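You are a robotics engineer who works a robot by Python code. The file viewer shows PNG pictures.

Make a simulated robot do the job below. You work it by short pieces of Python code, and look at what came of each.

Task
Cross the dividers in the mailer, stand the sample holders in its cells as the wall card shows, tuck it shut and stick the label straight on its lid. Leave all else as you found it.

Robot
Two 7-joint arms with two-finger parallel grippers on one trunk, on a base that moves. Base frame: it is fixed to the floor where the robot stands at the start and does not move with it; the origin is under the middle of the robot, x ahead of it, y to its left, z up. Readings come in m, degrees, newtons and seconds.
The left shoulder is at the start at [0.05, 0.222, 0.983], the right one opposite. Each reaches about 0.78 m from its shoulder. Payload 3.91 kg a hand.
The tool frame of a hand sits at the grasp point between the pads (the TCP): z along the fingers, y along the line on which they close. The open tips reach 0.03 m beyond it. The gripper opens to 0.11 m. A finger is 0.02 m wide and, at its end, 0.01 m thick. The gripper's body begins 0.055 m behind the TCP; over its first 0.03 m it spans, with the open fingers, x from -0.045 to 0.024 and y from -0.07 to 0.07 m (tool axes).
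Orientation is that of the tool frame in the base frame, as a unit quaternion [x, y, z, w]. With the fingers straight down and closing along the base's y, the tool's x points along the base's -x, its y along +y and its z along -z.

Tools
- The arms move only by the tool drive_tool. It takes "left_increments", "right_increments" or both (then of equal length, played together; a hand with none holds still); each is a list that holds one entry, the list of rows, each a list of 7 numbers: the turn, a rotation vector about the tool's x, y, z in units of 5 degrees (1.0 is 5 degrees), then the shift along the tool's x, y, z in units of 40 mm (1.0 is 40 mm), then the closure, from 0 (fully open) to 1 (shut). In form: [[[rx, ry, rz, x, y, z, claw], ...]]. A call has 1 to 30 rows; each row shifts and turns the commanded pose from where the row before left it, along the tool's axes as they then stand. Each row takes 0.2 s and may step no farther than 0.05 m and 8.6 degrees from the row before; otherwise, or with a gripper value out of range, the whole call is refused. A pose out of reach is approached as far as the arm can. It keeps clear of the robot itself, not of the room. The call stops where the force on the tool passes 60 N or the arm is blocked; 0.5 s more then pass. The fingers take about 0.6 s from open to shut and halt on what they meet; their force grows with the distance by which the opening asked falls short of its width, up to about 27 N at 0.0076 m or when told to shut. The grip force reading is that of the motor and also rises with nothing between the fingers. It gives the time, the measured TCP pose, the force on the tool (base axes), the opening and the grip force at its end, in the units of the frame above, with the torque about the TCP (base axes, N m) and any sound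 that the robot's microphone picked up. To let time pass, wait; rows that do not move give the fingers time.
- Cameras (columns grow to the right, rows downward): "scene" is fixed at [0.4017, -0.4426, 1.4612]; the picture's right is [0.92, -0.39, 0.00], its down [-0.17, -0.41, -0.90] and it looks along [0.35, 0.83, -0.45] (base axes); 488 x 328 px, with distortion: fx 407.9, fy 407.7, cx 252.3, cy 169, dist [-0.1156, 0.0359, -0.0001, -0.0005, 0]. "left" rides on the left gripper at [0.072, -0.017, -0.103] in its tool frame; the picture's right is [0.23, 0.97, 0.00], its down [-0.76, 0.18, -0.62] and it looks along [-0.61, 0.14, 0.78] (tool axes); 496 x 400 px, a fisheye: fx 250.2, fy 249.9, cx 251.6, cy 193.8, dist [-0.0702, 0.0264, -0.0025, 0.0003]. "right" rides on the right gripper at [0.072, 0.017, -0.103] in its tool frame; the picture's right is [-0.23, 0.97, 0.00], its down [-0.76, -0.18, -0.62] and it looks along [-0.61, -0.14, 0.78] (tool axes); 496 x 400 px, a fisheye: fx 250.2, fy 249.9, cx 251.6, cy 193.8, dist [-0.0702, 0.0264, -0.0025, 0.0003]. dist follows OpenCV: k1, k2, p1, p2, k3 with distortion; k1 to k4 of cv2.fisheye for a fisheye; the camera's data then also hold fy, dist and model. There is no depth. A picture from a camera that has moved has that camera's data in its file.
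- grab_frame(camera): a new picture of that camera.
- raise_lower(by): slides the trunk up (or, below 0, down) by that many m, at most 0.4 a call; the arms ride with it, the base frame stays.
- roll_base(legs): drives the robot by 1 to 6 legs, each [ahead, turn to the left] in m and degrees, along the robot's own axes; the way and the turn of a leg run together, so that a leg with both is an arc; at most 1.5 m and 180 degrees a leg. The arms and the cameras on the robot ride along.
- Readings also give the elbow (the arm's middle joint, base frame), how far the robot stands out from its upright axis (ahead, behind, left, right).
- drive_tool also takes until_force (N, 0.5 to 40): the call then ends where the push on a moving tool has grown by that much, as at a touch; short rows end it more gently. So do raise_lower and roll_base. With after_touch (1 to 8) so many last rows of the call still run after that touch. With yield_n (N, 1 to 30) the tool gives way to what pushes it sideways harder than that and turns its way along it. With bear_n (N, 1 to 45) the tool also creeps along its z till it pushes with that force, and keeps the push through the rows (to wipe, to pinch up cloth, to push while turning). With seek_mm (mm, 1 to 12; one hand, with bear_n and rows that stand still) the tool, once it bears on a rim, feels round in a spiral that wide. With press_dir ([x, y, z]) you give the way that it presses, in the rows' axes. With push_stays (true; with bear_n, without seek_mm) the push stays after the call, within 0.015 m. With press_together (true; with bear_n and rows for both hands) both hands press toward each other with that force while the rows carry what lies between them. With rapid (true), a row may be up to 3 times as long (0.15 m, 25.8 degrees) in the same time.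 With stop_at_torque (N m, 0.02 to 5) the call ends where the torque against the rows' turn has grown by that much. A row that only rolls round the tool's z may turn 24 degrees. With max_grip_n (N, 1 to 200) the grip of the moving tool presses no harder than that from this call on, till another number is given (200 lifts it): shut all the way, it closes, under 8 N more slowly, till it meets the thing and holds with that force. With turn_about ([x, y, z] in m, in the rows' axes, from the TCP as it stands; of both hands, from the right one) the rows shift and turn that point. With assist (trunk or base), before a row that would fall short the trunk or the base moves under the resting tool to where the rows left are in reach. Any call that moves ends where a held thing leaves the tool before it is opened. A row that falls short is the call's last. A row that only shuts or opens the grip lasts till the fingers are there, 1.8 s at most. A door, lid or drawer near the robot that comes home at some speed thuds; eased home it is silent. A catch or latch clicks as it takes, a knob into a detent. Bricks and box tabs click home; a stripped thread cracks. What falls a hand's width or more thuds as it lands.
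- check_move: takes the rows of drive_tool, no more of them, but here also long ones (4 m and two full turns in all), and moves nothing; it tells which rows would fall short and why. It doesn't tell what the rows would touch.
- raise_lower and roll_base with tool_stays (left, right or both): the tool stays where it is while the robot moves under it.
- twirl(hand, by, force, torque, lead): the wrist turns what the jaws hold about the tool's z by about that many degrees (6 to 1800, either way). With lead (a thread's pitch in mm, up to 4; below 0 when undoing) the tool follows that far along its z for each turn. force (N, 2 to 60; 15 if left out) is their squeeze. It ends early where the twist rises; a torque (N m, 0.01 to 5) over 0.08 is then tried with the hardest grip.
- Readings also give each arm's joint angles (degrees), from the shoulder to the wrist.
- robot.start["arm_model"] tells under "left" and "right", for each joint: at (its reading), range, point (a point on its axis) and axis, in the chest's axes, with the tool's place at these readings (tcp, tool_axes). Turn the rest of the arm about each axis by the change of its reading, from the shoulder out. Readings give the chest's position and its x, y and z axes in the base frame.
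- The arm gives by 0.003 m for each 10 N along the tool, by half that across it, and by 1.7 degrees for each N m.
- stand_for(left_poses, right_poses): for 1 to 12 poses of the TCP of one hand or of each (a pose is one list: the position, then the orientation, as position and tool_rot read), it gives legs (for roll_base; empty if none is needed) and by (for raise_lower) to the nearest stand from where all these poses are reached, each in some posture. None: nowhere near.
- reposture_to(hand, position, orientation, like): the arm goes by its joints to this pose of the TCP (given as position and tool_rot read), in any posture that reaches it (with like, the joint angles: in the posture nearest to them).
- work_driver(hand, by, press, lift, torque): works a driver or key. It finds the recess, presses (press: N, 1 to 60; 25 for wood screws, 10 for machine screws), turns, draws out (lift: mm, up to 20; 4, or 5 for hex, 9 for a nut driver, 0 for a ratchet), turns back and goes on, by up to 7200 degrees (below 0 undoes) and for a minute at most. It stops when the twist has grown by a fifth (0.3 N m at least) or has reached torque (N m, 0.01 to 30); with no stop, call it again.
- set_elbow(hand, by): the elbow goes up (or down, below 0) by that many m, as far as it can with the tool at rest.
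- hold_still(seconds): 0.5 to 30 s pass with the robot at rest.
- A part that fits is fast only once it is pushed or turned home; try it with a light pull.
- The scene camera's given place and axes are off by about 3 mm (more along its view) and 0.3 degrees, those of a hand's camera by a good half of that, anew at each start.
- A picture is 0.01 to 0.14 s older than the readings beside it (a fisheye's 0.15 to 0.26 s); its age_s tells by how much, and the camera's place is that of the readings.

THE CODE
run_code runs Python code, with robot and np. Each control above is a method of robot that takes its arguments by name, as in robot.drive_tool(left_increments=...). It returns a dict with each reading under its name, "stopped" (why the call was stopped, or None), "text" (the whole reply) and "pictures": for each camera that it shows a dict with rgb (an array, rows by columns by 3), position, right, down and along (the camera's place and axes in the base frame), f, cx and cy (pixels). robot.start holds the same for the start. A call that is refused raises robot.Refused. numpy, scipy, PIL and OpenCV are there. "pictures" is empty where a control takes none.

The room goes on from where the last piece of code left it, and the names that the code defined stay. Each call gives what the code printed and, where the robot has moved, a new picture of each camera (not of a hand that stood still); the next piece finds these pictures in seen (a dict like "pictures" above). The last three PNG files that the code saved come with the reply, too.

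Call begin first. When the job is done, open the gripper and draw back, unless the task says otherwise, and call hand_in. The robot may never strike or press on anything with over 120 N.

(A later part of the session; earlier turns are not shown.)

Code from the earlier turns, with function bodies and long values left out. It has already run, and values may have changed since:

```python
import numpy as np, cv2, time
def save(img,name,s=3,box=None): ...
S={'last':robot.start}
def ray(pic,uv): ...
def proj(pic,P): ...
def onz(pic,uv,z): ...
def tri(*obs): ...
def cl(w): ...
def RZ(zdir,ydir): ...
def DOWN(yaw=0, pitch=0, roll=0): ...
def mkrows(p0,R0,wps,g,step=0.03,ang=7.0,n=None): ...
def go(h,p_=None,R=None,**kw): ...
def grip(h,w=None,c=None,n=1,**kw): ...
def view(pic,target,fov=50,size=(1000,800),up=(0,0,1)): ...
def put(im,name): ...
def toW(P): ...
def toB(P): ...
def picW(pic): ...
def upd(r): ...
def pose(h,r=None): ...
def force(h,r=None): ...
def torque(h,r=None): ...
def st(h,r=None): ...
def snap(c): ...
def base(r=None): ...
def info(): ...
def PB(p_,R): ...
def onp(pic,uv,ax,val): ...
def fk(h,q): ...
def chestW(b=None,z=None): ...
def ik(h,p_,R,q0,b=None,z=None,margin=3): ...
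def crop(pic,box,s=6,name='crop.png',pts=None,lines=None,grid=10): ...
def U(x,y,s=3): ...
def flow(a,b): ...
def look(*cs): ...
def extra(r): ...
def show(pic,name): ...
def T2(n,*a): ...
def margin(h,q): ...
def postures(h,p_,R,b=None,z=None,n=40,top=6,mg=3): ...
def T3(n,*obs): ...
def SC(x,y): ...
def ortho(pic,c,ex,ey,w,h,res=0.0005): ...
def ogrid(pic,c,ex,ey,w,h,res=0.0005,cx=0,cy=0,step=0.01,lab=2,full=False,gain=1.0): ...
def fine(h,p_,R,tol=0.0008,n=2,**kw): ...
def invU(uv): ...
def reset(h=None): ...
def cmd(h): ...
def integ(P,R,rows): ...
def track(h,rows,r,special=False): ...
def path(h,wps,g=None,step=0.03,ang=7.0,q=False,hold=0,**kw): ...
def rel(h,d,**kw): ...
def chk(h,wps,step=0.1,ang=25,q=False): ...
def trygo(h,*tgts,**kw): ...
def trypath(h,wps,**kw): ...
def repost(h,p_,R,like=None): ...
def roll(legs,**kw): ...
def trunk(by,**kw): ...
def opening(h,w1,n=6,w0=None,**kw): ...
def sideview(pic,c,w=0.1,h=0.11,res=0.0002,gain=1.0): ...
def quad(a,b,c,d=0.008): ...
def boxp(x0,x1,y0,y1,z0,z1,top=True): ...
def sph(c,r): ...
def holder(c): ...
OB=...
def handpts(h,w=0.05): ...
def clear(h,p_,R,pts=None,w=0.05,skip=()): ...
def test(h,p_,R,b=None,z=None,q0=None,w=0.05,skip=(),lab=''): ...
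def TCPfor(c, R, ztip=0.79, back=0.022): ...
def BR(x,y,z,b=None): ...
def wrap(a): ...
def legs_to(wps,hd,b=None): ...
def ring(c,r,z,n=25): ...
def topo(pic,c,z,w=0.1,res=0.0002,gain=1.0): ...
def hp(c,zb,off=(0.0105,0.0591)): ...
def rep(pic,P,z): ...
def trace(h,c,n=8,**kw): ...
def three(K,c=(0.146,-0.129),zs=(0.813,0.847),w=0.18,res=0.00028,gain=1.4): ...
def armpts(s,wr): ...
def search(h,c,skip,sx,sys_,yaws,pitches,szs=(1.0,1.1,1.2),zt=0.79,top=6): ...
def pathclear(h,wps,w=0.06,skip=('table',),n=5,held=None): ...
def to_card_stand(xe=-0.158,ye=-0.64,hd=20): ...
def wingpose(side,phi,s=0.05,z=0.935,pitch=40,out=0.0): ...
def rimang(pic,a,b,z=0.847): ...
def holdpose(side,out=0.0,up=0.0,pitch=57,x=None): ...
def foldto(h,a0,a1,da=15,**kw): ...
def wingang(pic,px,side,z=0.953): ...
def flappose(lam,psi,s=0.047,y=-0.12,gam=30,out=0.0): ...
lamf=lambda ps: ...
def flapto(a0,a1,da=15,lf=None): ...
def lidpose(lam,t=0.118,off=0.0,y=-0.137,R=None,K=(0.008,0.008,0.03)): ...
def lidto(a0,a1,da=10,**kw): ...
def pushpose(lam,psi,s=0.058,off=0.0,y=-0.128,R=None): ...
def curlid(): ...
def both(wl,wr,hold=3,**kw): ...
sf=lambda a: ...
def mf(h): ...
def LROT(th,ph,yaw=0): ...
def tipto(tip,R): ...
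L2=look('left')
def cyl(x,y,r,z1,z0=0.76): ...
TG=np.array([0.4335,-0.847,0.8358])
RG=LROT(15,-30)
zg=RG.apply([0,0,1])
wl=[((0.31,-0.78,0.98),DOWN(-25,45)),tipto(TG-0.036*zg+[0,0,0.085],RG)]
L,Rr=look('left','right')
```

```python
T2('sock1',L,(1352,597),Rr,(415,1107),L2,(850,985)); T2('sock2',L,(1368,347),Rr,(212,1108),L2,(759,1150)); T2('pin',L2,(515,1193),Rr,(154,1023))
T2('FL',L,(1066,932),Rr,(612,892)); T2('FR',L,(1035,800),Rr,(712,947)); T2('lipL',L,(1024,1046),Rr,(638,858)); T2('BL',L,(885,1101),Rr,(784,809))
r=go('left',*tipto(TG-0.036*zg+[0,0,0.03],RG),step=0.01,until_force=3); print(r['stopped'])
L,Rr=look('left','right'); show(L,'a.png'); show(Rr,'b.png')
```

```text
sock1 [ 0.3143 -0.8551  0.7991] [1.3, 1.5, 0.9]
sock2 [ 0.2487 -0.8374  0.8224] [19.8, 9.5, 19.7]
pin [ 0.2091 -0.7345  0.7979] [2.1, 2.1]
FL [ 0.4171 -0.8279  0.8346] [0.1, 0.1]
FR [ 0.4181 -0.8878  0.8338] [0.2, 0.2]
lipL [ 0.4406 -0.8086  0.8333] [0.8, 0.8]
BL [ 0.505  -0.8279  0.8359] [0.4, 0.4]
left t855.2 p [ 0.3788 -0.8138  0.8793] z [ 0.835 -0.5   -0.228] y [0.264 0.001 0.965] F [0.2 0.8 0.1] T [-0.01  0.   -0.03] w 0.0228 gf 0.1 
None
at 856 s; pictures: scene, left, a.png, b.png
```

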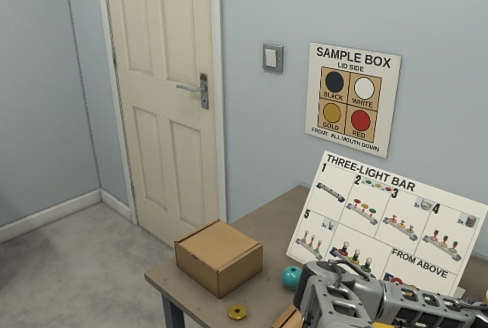

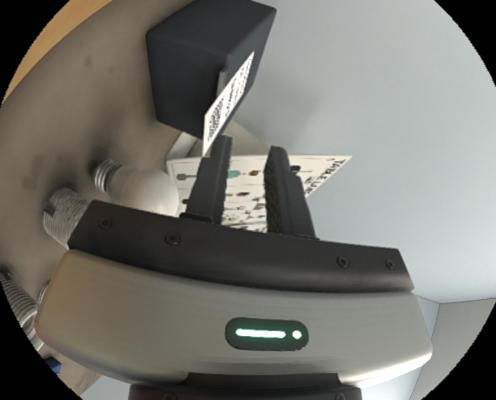

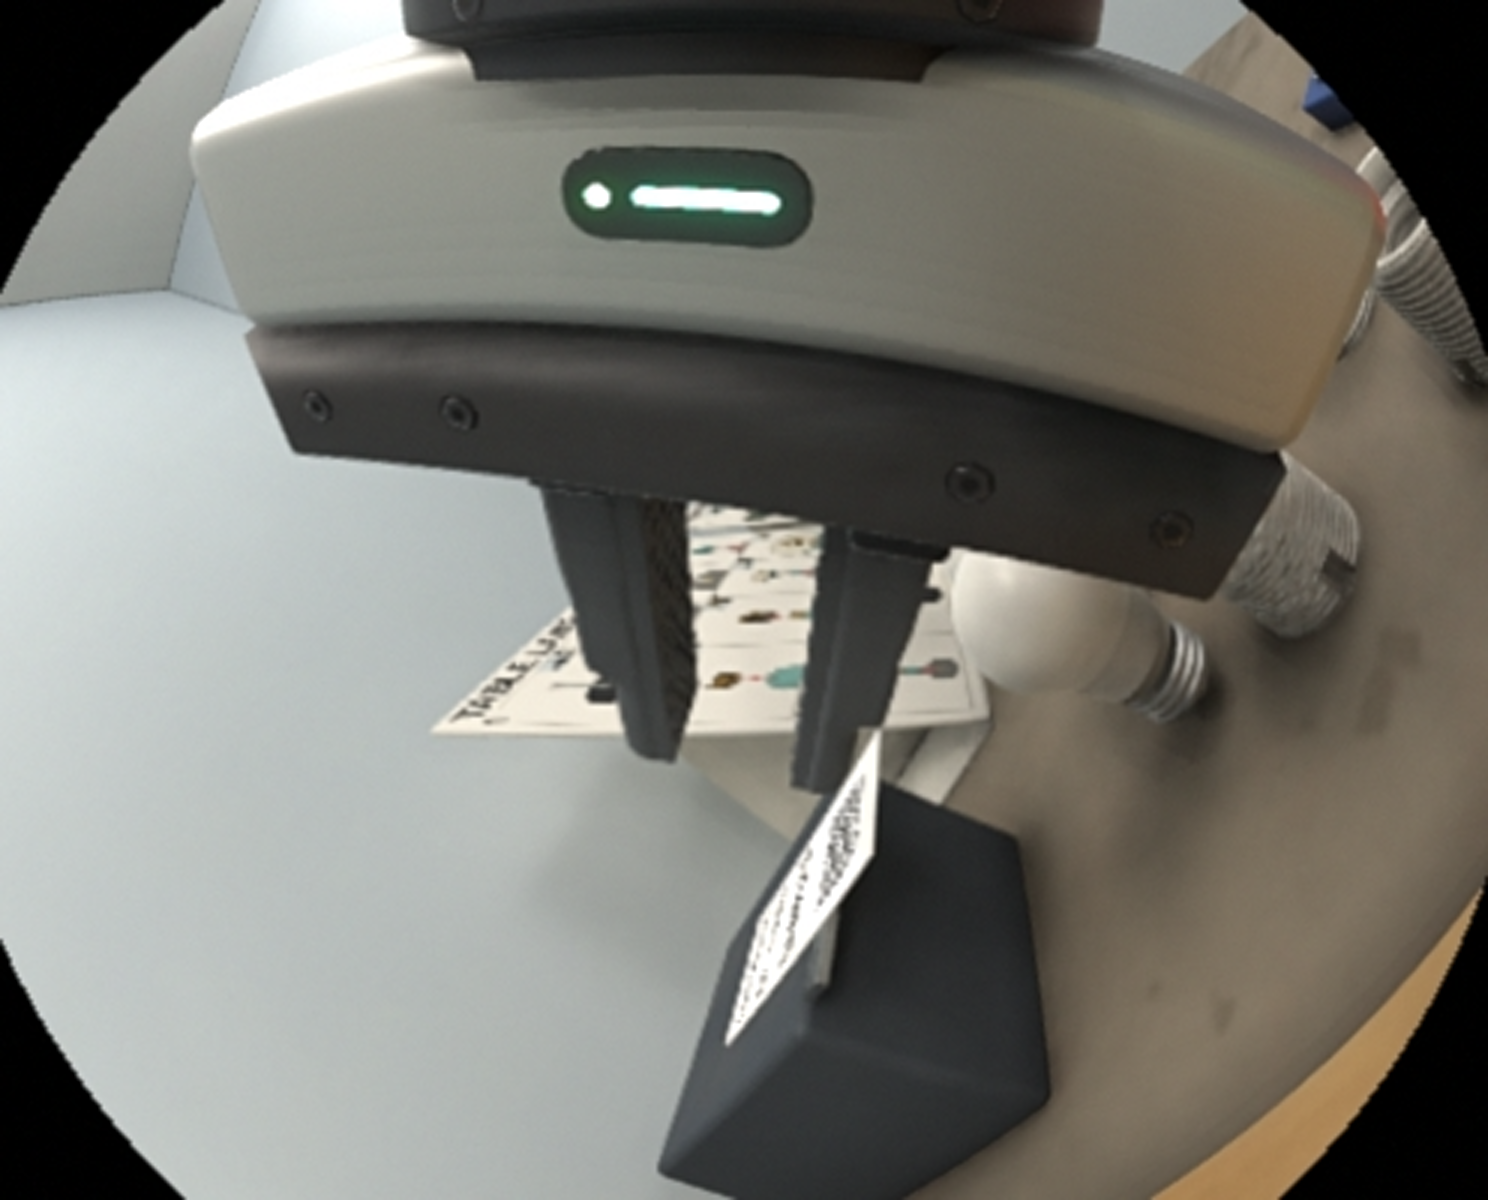

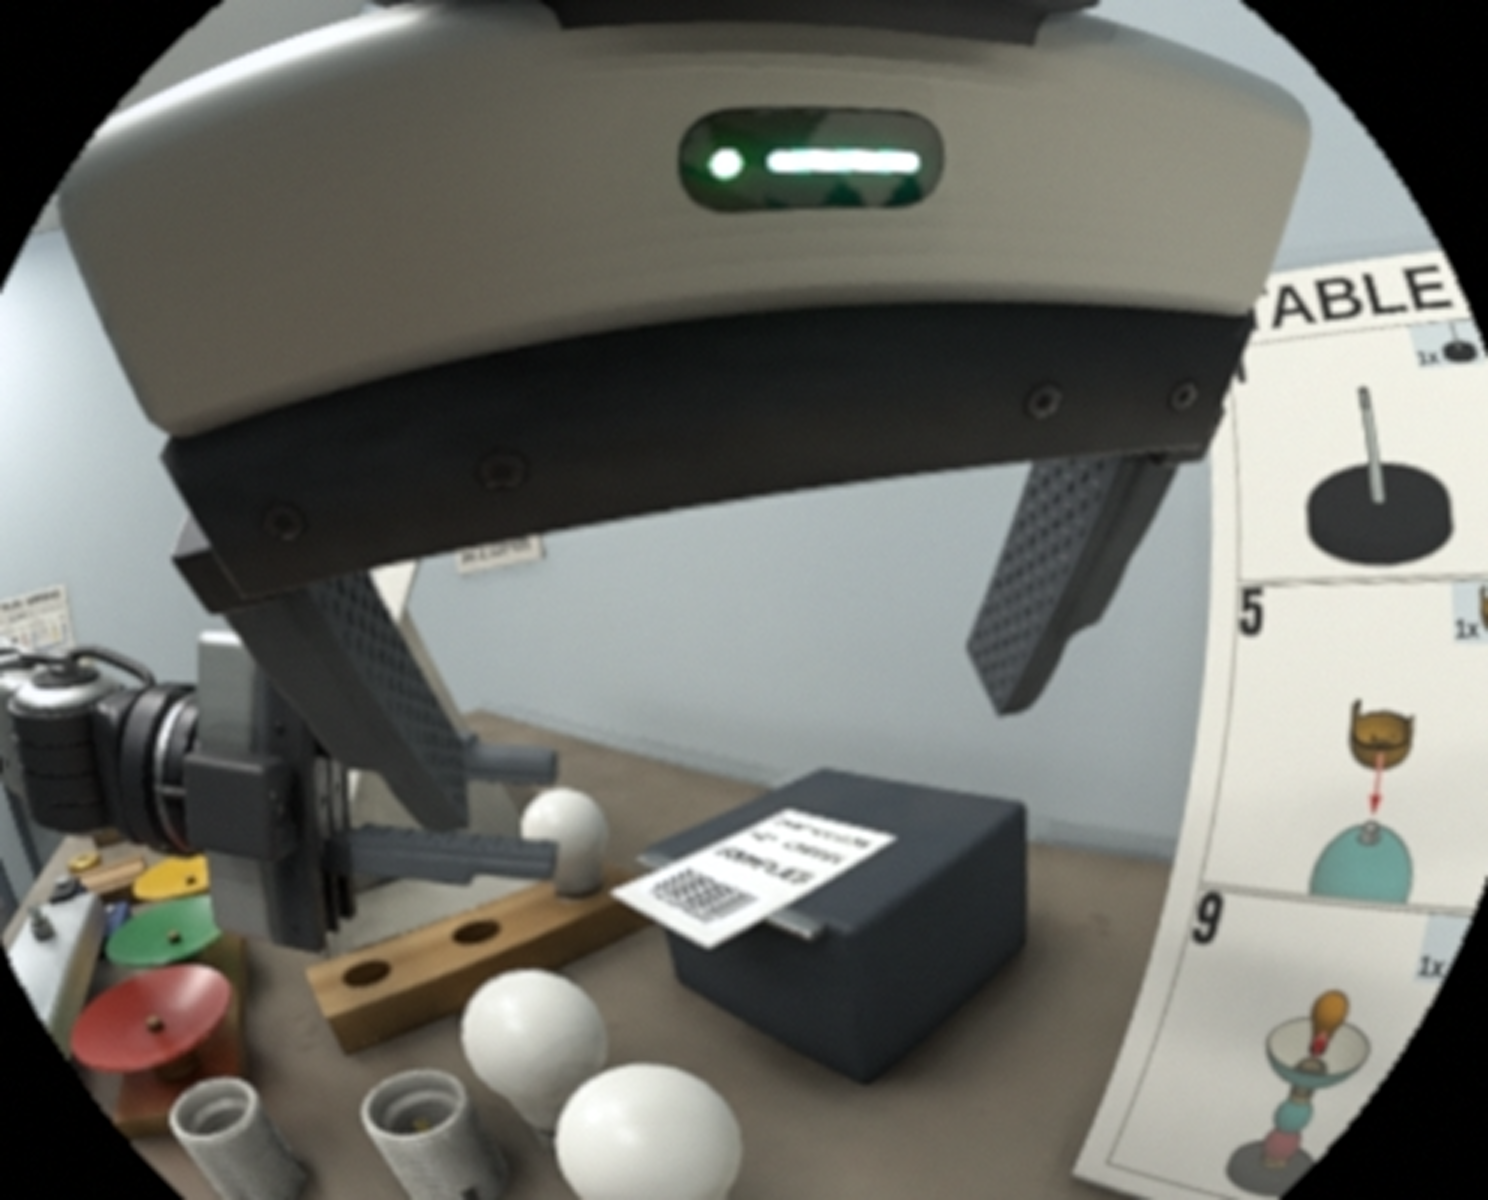

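```python
TG=np.array([0.4330,-0.847,0.8348])
r=go('left',*tipto(TG-0.036*zg+[0,0,-0.002],RG),step=0.008,until_force=3); print(r['stopped'])
L=look('left'); show(L,'c.png')
if not r['stopped']:
    r=go('left',*tipto(TG+[0,0,-0.001],RG),step=0.006,until_force=2.5); print(r['stopped'])
L,Rr=look('left','right'); show(L,'a.png'); show(Rr,'b.png')
p,R=pose('left'); print('tip',p+R.apply([0,0,0.03]))
```

```text
left t857.4 p [ 0.3776 -0.814   0.847 ] z [ 0.836 -0.5   -0.227] y [0.263 0.002 0.965] F [ 0.4 -0.6  0.2] T [-0.03  0.03 -0.02] w 0.0228 gf 0.2 
None
left t859.9 p [ 0.4078 -0.833   0.8413] z [ 0.836 -0.499 -0.229] y [0.265 0.001 0.964] F [-0.2 -0.1  0.5] T [ 0.01 -0.01  0.01] w 0.0228 gf 0.0 
None
tip [ 0.4327 -0.8479  0.8342]
at 860 s; pictures: scene, left, c.png, a.png, b.png
```

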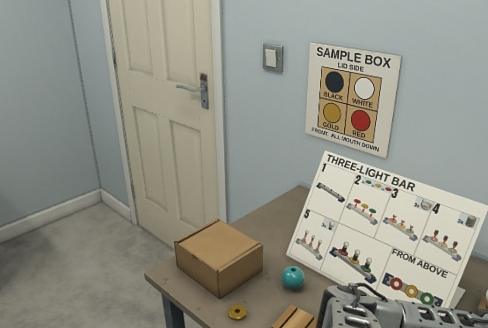

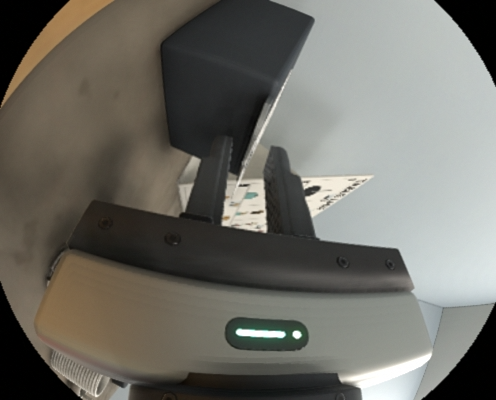

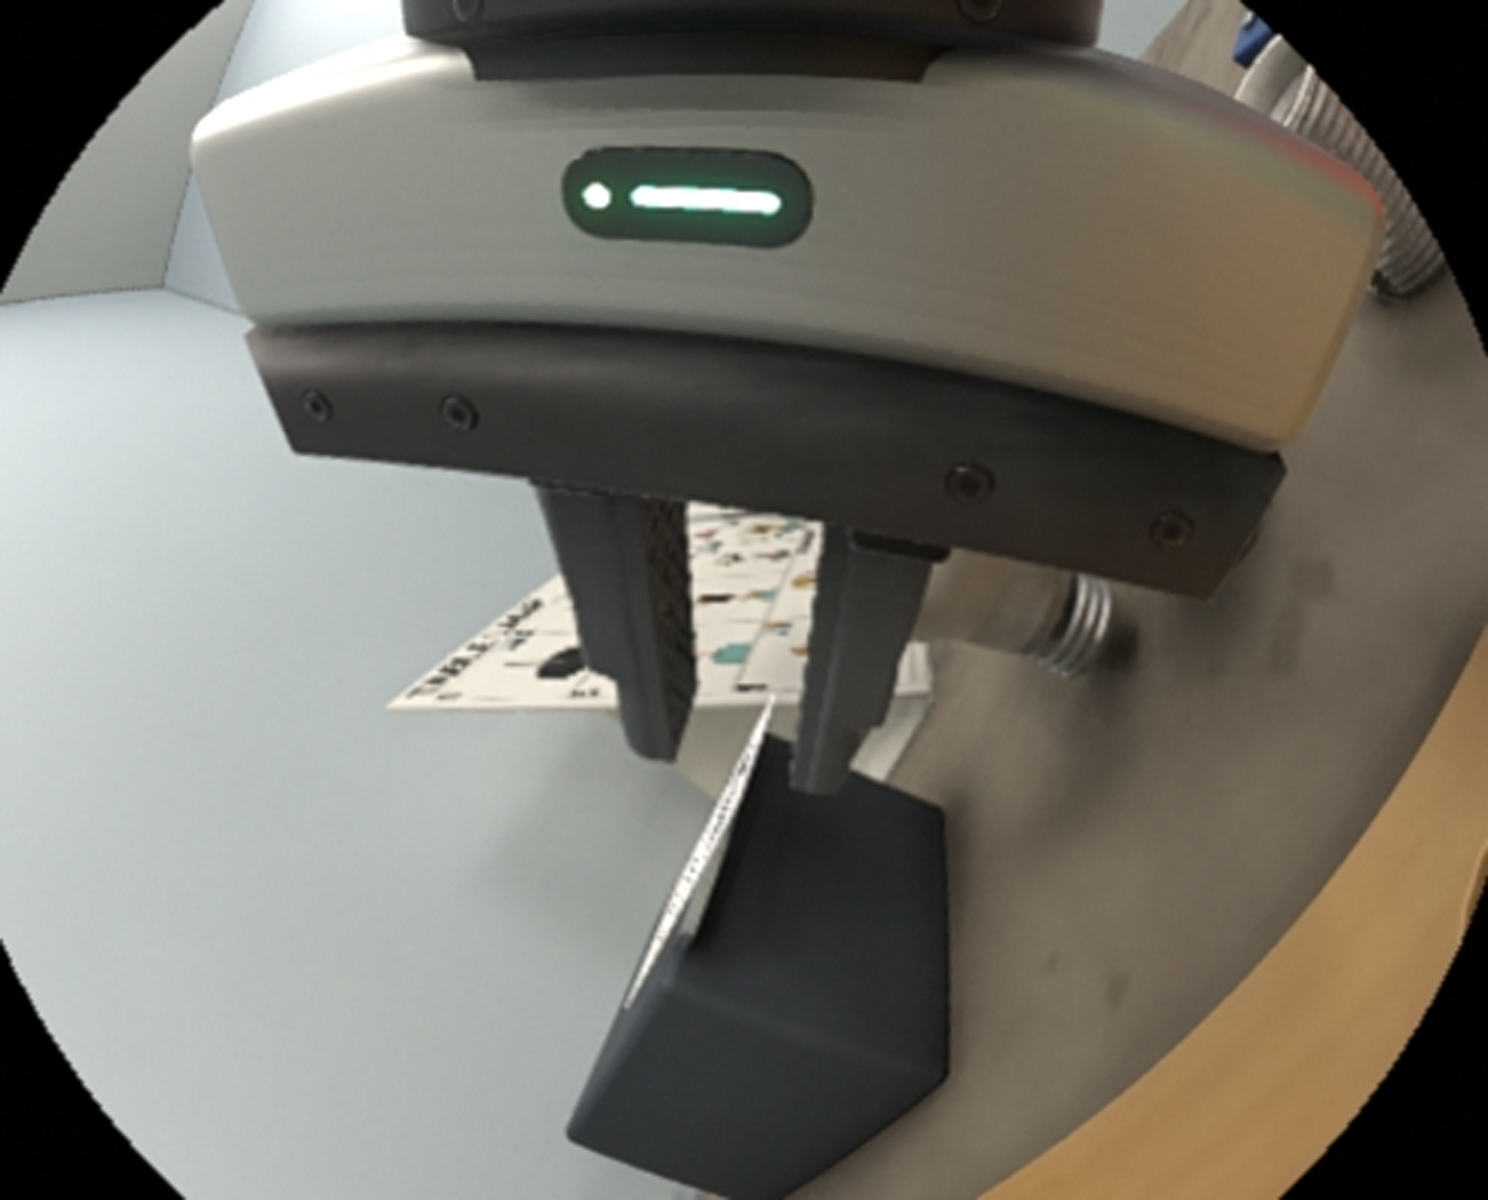

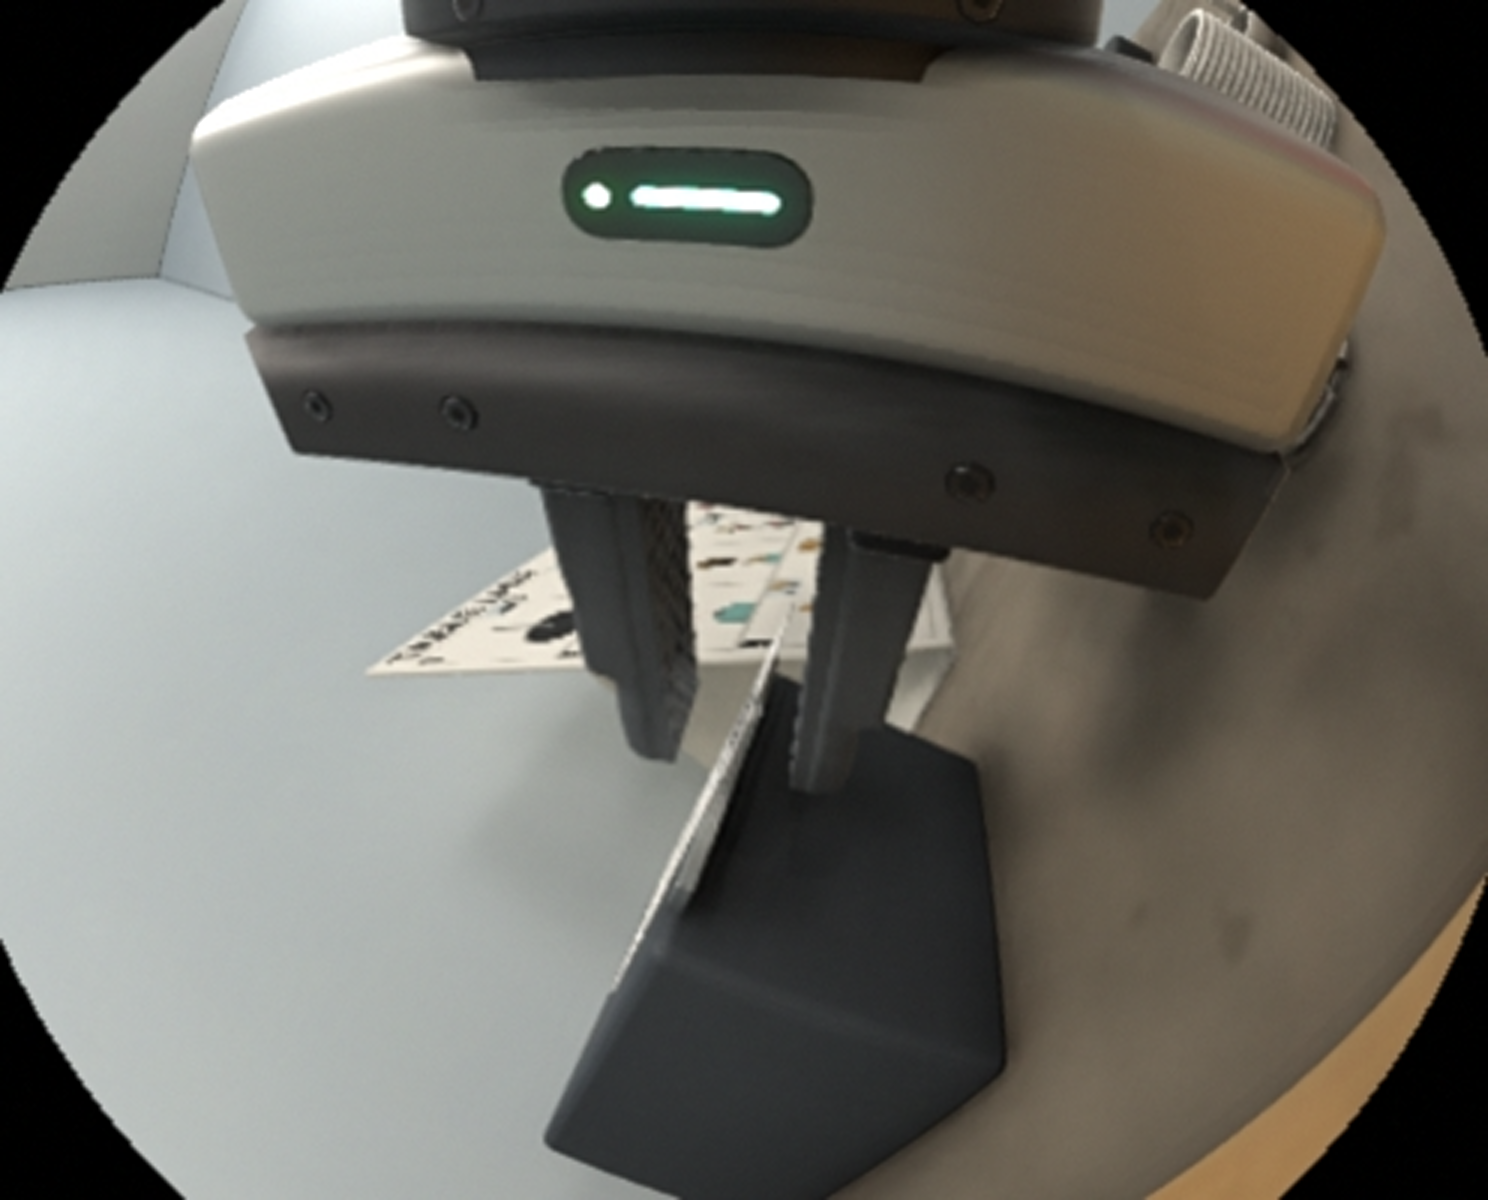

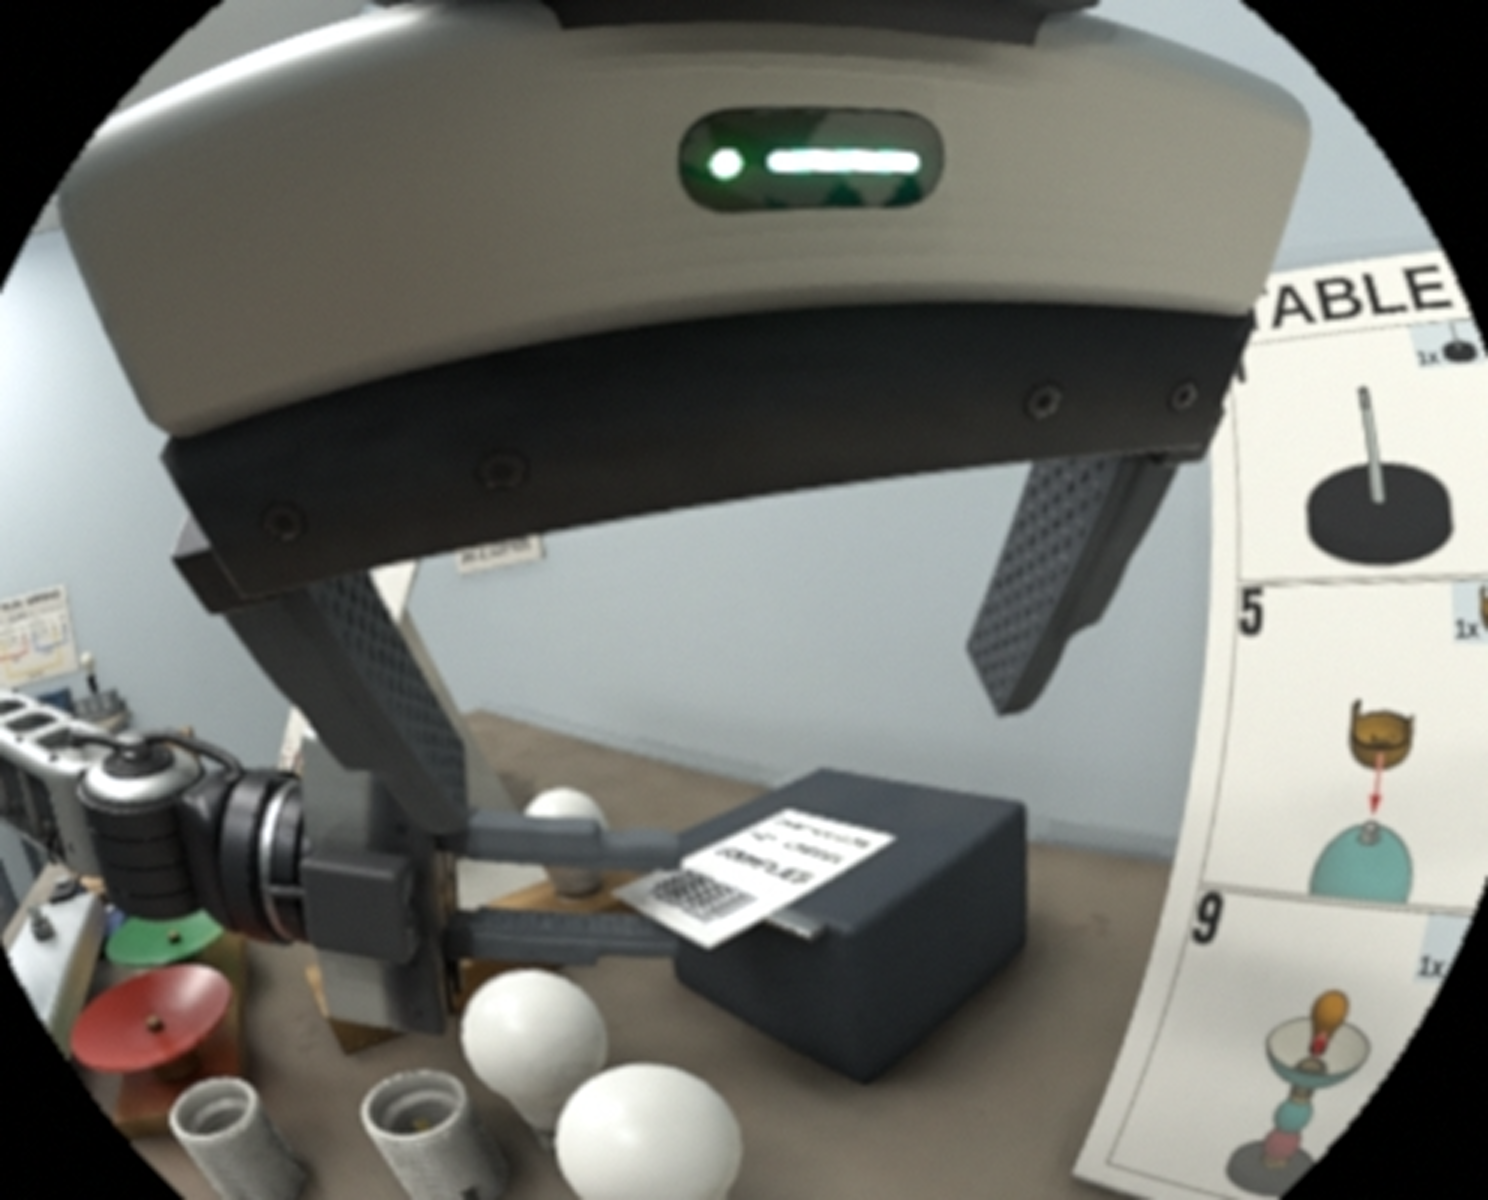

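```python
go('left',*tipto(TG+[0,0,0.0005],RG))
grip('left',w=0.008,n=2,max_grip_n=25)
L1,R1=look('left','right')
grip('left',c=1.0,n=2)
L,Rr=look('left','right')
def cr(p,x0,y0,x1,y1,k=6): return cv2.resize(p['rgb'][::-1,::-1][y0//3:y1//3,x0//3:x1//3],None,fx=k,fy=k,interpolation=cv2.INTER_CUBIC)
put(np.hstack([cr(L1,540,520,930,1060,5),cr(L,540,520,930,1060,5)]),'a.png'); put(np.vstack([cr(R1,450,750,1050,1020),cr(Rr,450,750,1050,1020)]),'b.png'); st('left')
```

```text
left t861.1 p [ 0.4078 -0.8324  0.8423] z [ 0.84  -0.497 -0.219] y [0.253 0.002 0.967] F [-0.6  0.5 -0.4] T [0.03 0.01 0.04] w 0.0228 gf 0.0 
left t861.8 p [ 0.4079 -0.8322  0.8424] z [ 0.838 -0.498 -0.22 ] y [0.255 0.001 0.967] F [0.4 0.  0.8] T [0.02 0.02 0.02] w 0.009 gf 0.1 
left t863.1 p [ 0.4089 -0.8318  0.8478] z [ 0.846 -0.497 -0.194] y [0.226 0.005 0.974] F [-0.8  0.   7.4] T [-0.14 -0.68  0.  ] w 0.0009 gf 26.8 
left t863.6 p [ 0.4087 -0.8319  0.8478] z [ 0.847 -0.496 -0.193] y [0.226 0.007 0.974] F [ 0.7 -0.1  6.5] T [-0.14 -0.7   0.01] w 0.0008 gf 27.2
at 864 s; pictures: scene, left, a.png, b.png
```

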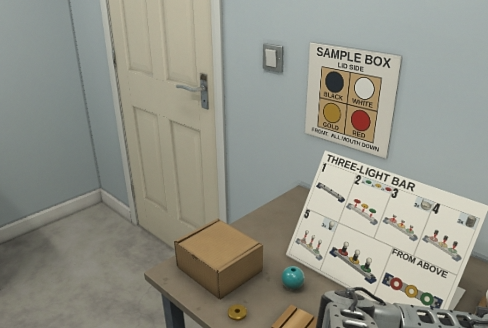

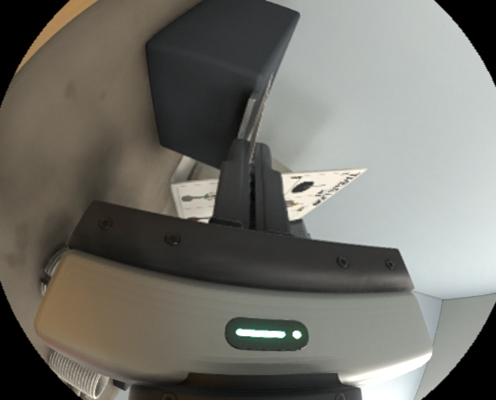

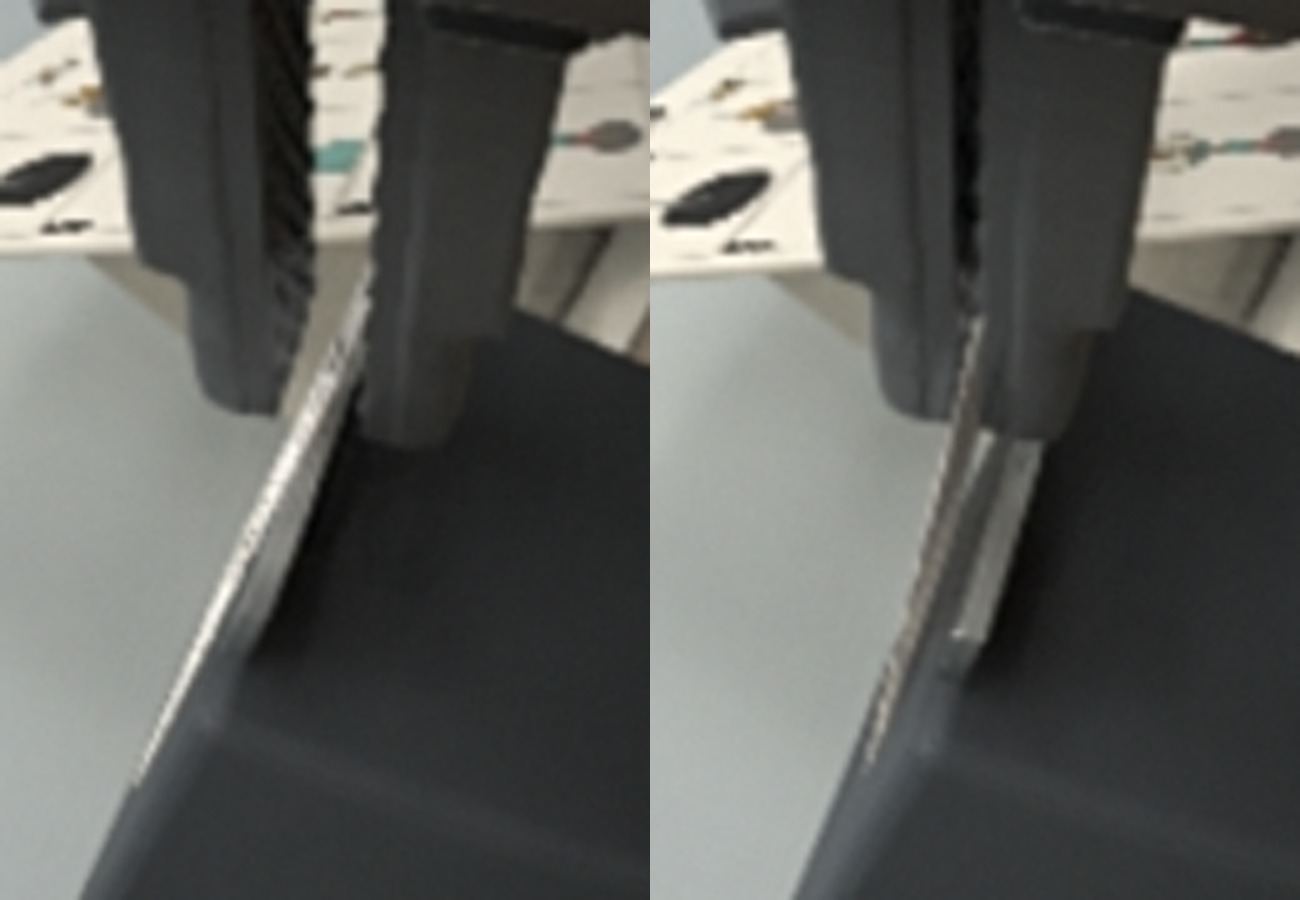

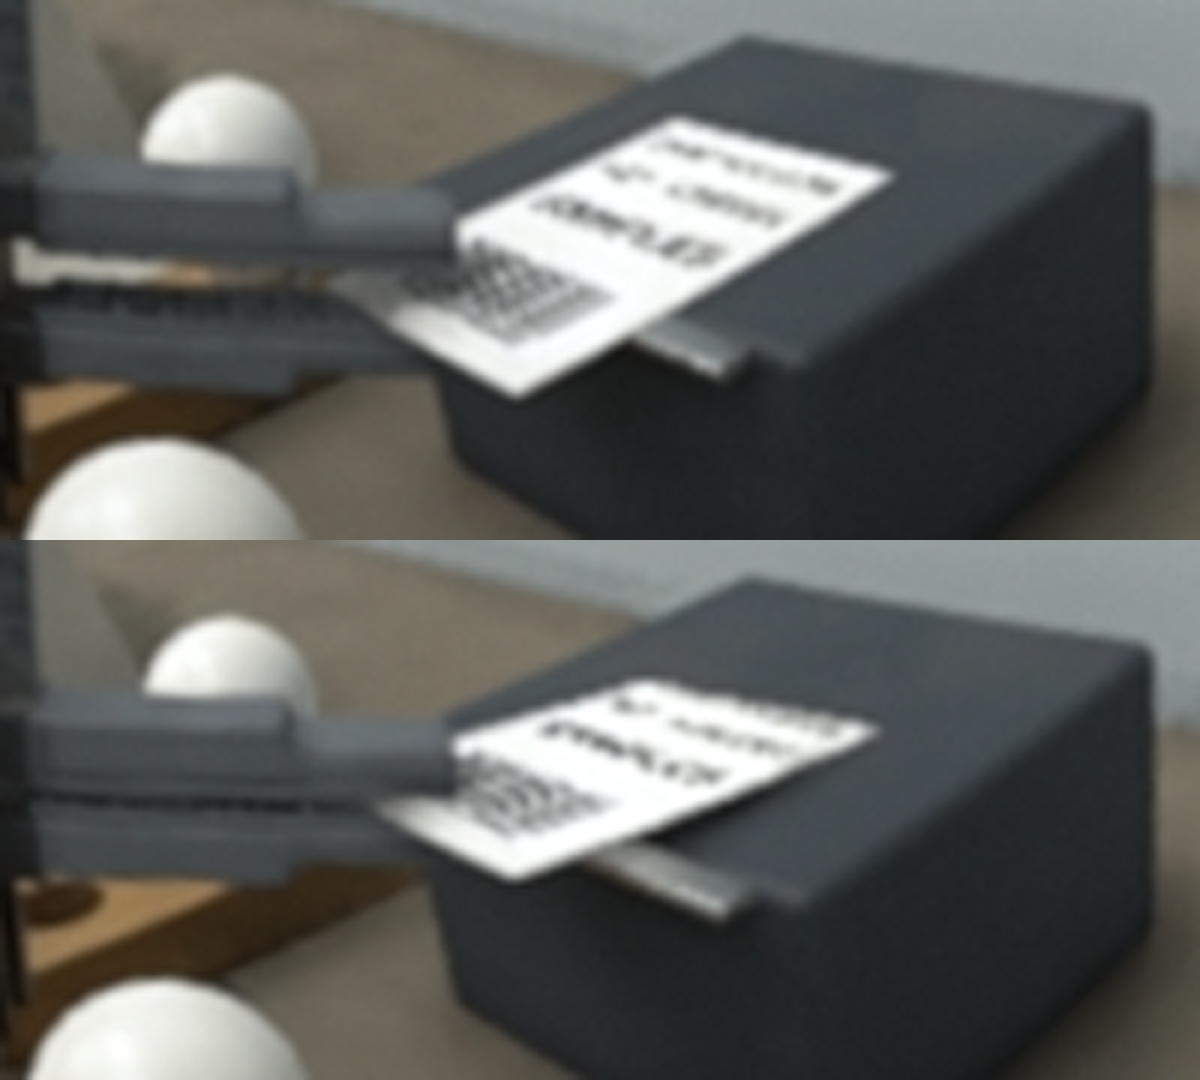

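```python
p0,R0=cmd('left'); print(p0)
for dz in (0.008,0.016,0.024,0.04):
    r=go('left',p0+[0,0,dz],R0,step=0.004,hold=2)
    if r['stopped'] or force('left')[2]<-6: break
L,Rr=look('left','right'); show(L,'a.png'); show(Rr,'b.png')
```

```text
[ 0.4079 -0.8321  0.8421]
left t864.5 p [ 0.4089 -0.8312  0.855 ] z [ 0.843 -0.499 -0.2  ] y [0.233 0.003 0.973] F [-0.2 -0.7  6. ] T [-0.11 -0.53 -0.01] w 0.0 gf 26.2 
left t865.4 p [ 0.4079 -0.832   0.8589] z [ 0.84  -0.498 -0.215] y [0.249 0.002 0.969] F [ 0.4 -0.5  2.7] T [-0.02 -0.17 -0.01] w 0.0 gf 25.5 
left t866.3 p [ 0.4076 -0.8326  0.8643] z [ 0.837 -0.501 -0.221] y [ 0.255 -0.001  0.967] F [ 0.9 -0.   0.3] T [-0.01  0.   -0.03] w 0.0 gf 25.5 
left t867.8 p [ 0.4075 -0.8311  0.8813] z [ 0.837 -0.501 -0.221] y [ 0.255 -0.001  0.967] F [0.3 0.4 0. ] T [-0.03  0.03  0.01] w 0.0 gf 25.3
at 868 s; pictures: scene, left, a.png, b.png
```

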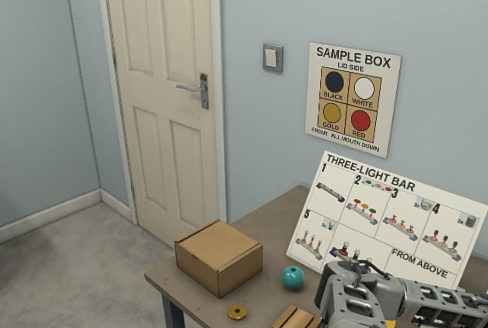

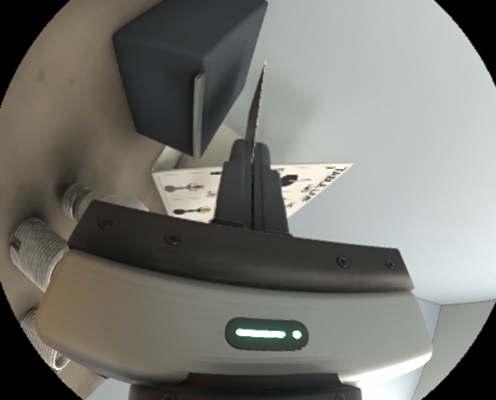

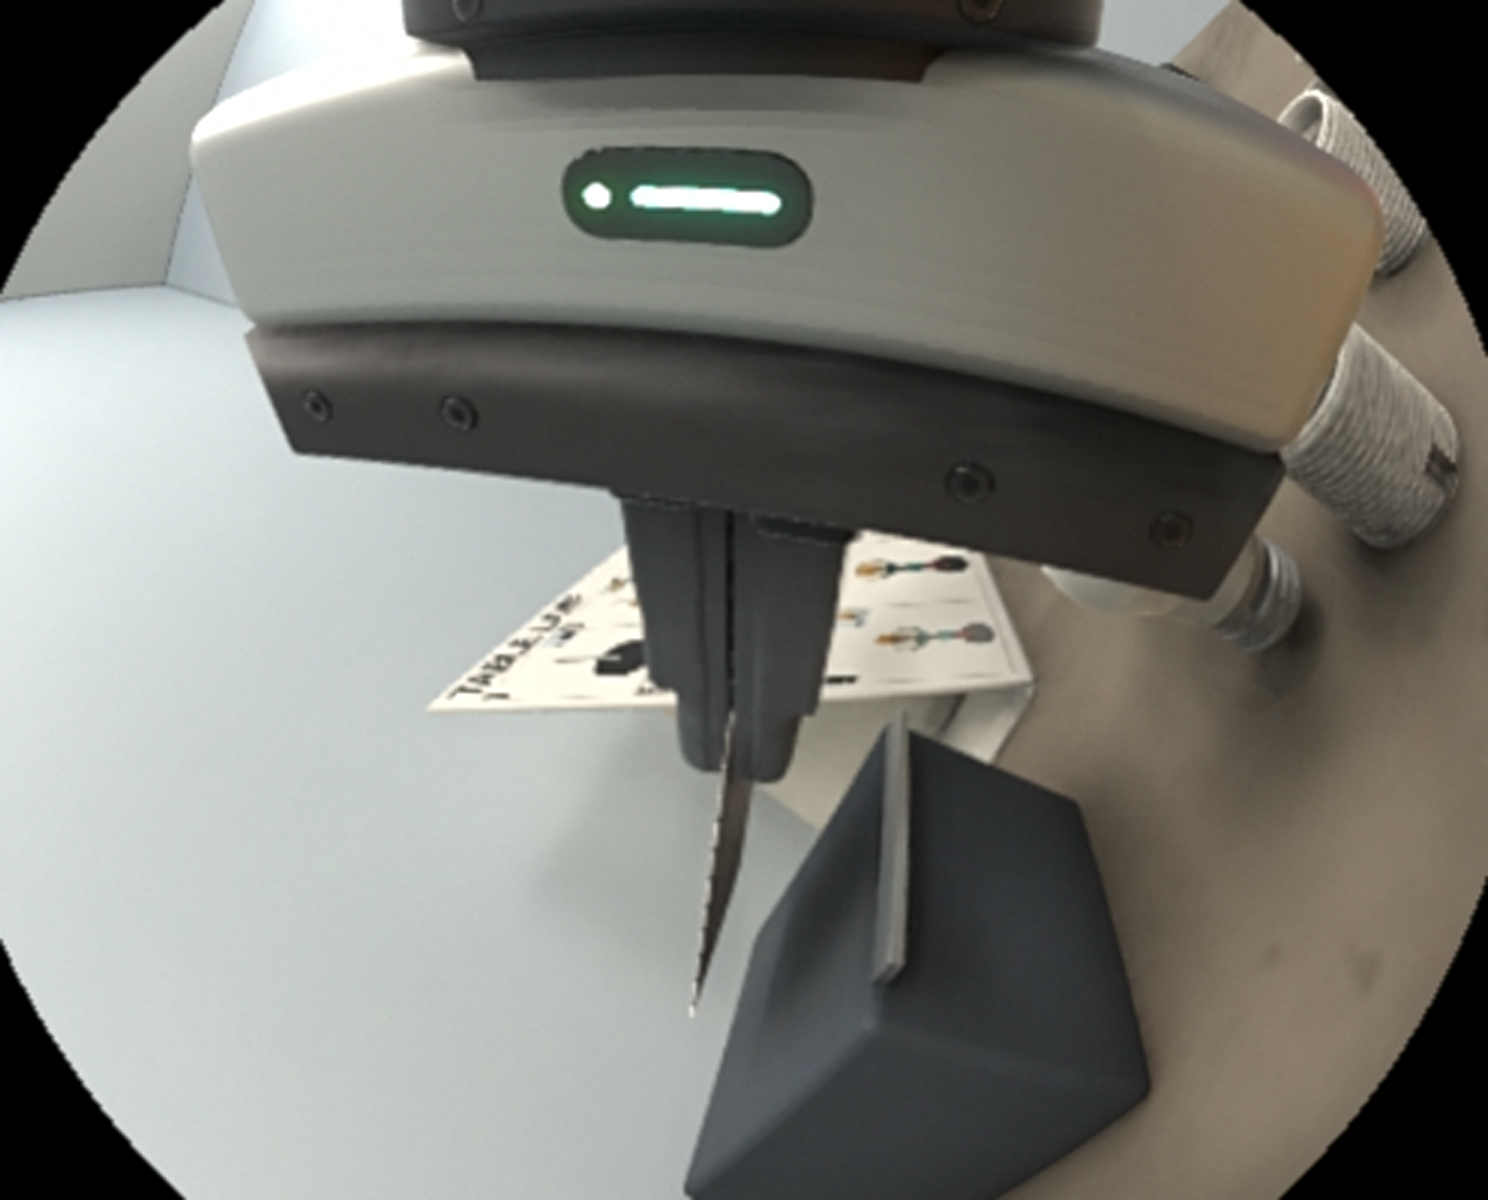

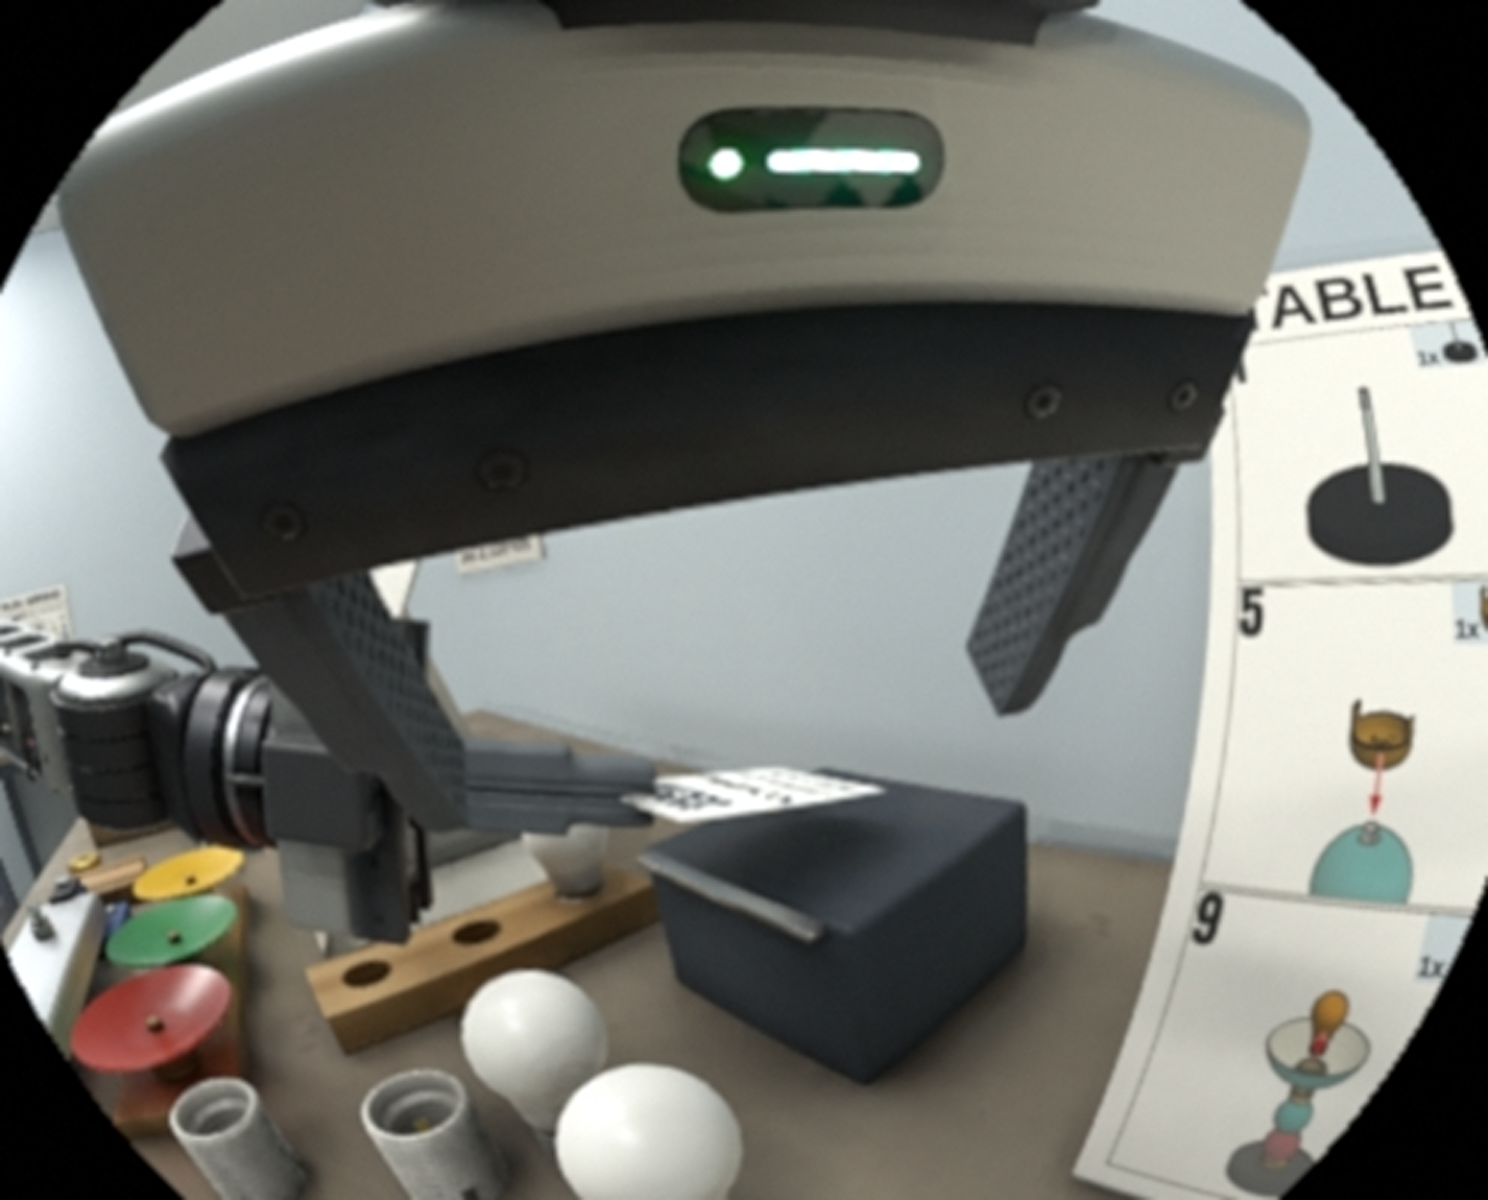

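```python
trypath('right',[((0.33,-1.0,1.0),DOWN(40,35)),((0.20,-1.07,1.09),DOWN(15,15))])
p0,R0=cmd('left')
trypath('left',[(p0+[0,0,0.07],R0),(p0+[-0.08,0.0,0.13],R0)],step=0.02)
trunk(1.18-S['last']['chest position'][2])
roll([[-0.19,0]]); info()
L,Rr=look('left','right'); show(L,'a.png')
```

```text
right t870.8 p [ 0.2019 -1.0724  1.0919] z [ 0.244  0.069 -0.967] y [-0.262  0.965  0.003] F [-0.4  0.6  0.5] T [-0.    0.02  0.01] w 0.1102 gf 0.1 
left t873.0 p [ 0.3264 -0.8314  1.0133] z [ 0.839 -0.497 -0.223] y [0.257 0.001 0.966] F [-0.1  0.7 -0.3] T [-0.01  0.02  0.02] w 0.0 gf 25.7 
chest z 1.1791
base [-0.4112 -0.9131 -1.1   ]
base [-0.4112 -0.9131 -1.1   ] chest z 1.1793 out [0.58, 0.293, 0.5, 0.475] trunk [-0.421, 0.061]
left t876.2 p [ 0.1384 -0.8292  1.0824] z [ 0.839 -0.498 -0.219] y [0.252 0.    0.968] F [ 0.1 -0.   0. ] T [-0.04 -0.   -0.01] w 0.0 gf 25.7 
    joints [88.5, 50.1, -99.1, 116.1, 4.3, -36.2, 4.9] elbow [-0.1484 -0.4799  1.1719]
right t876.2 p [ 0.0148 -1.0678  1.1612] z [ 0.246  0.069 -0.967] y [-0.264  0.965  0.002] F [ 0.9  0.  -0.3] T [-0.02  0.01  0.  ] w 0.1102 gf 0.1 
    joints [106.0, 42.8, -76.9, 108.2, 97.6, -99.3, 50.9] elbow [-0.1456 -1.3275  1.2485]
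at 877 s; pictures: scene, right, left, a.png
```

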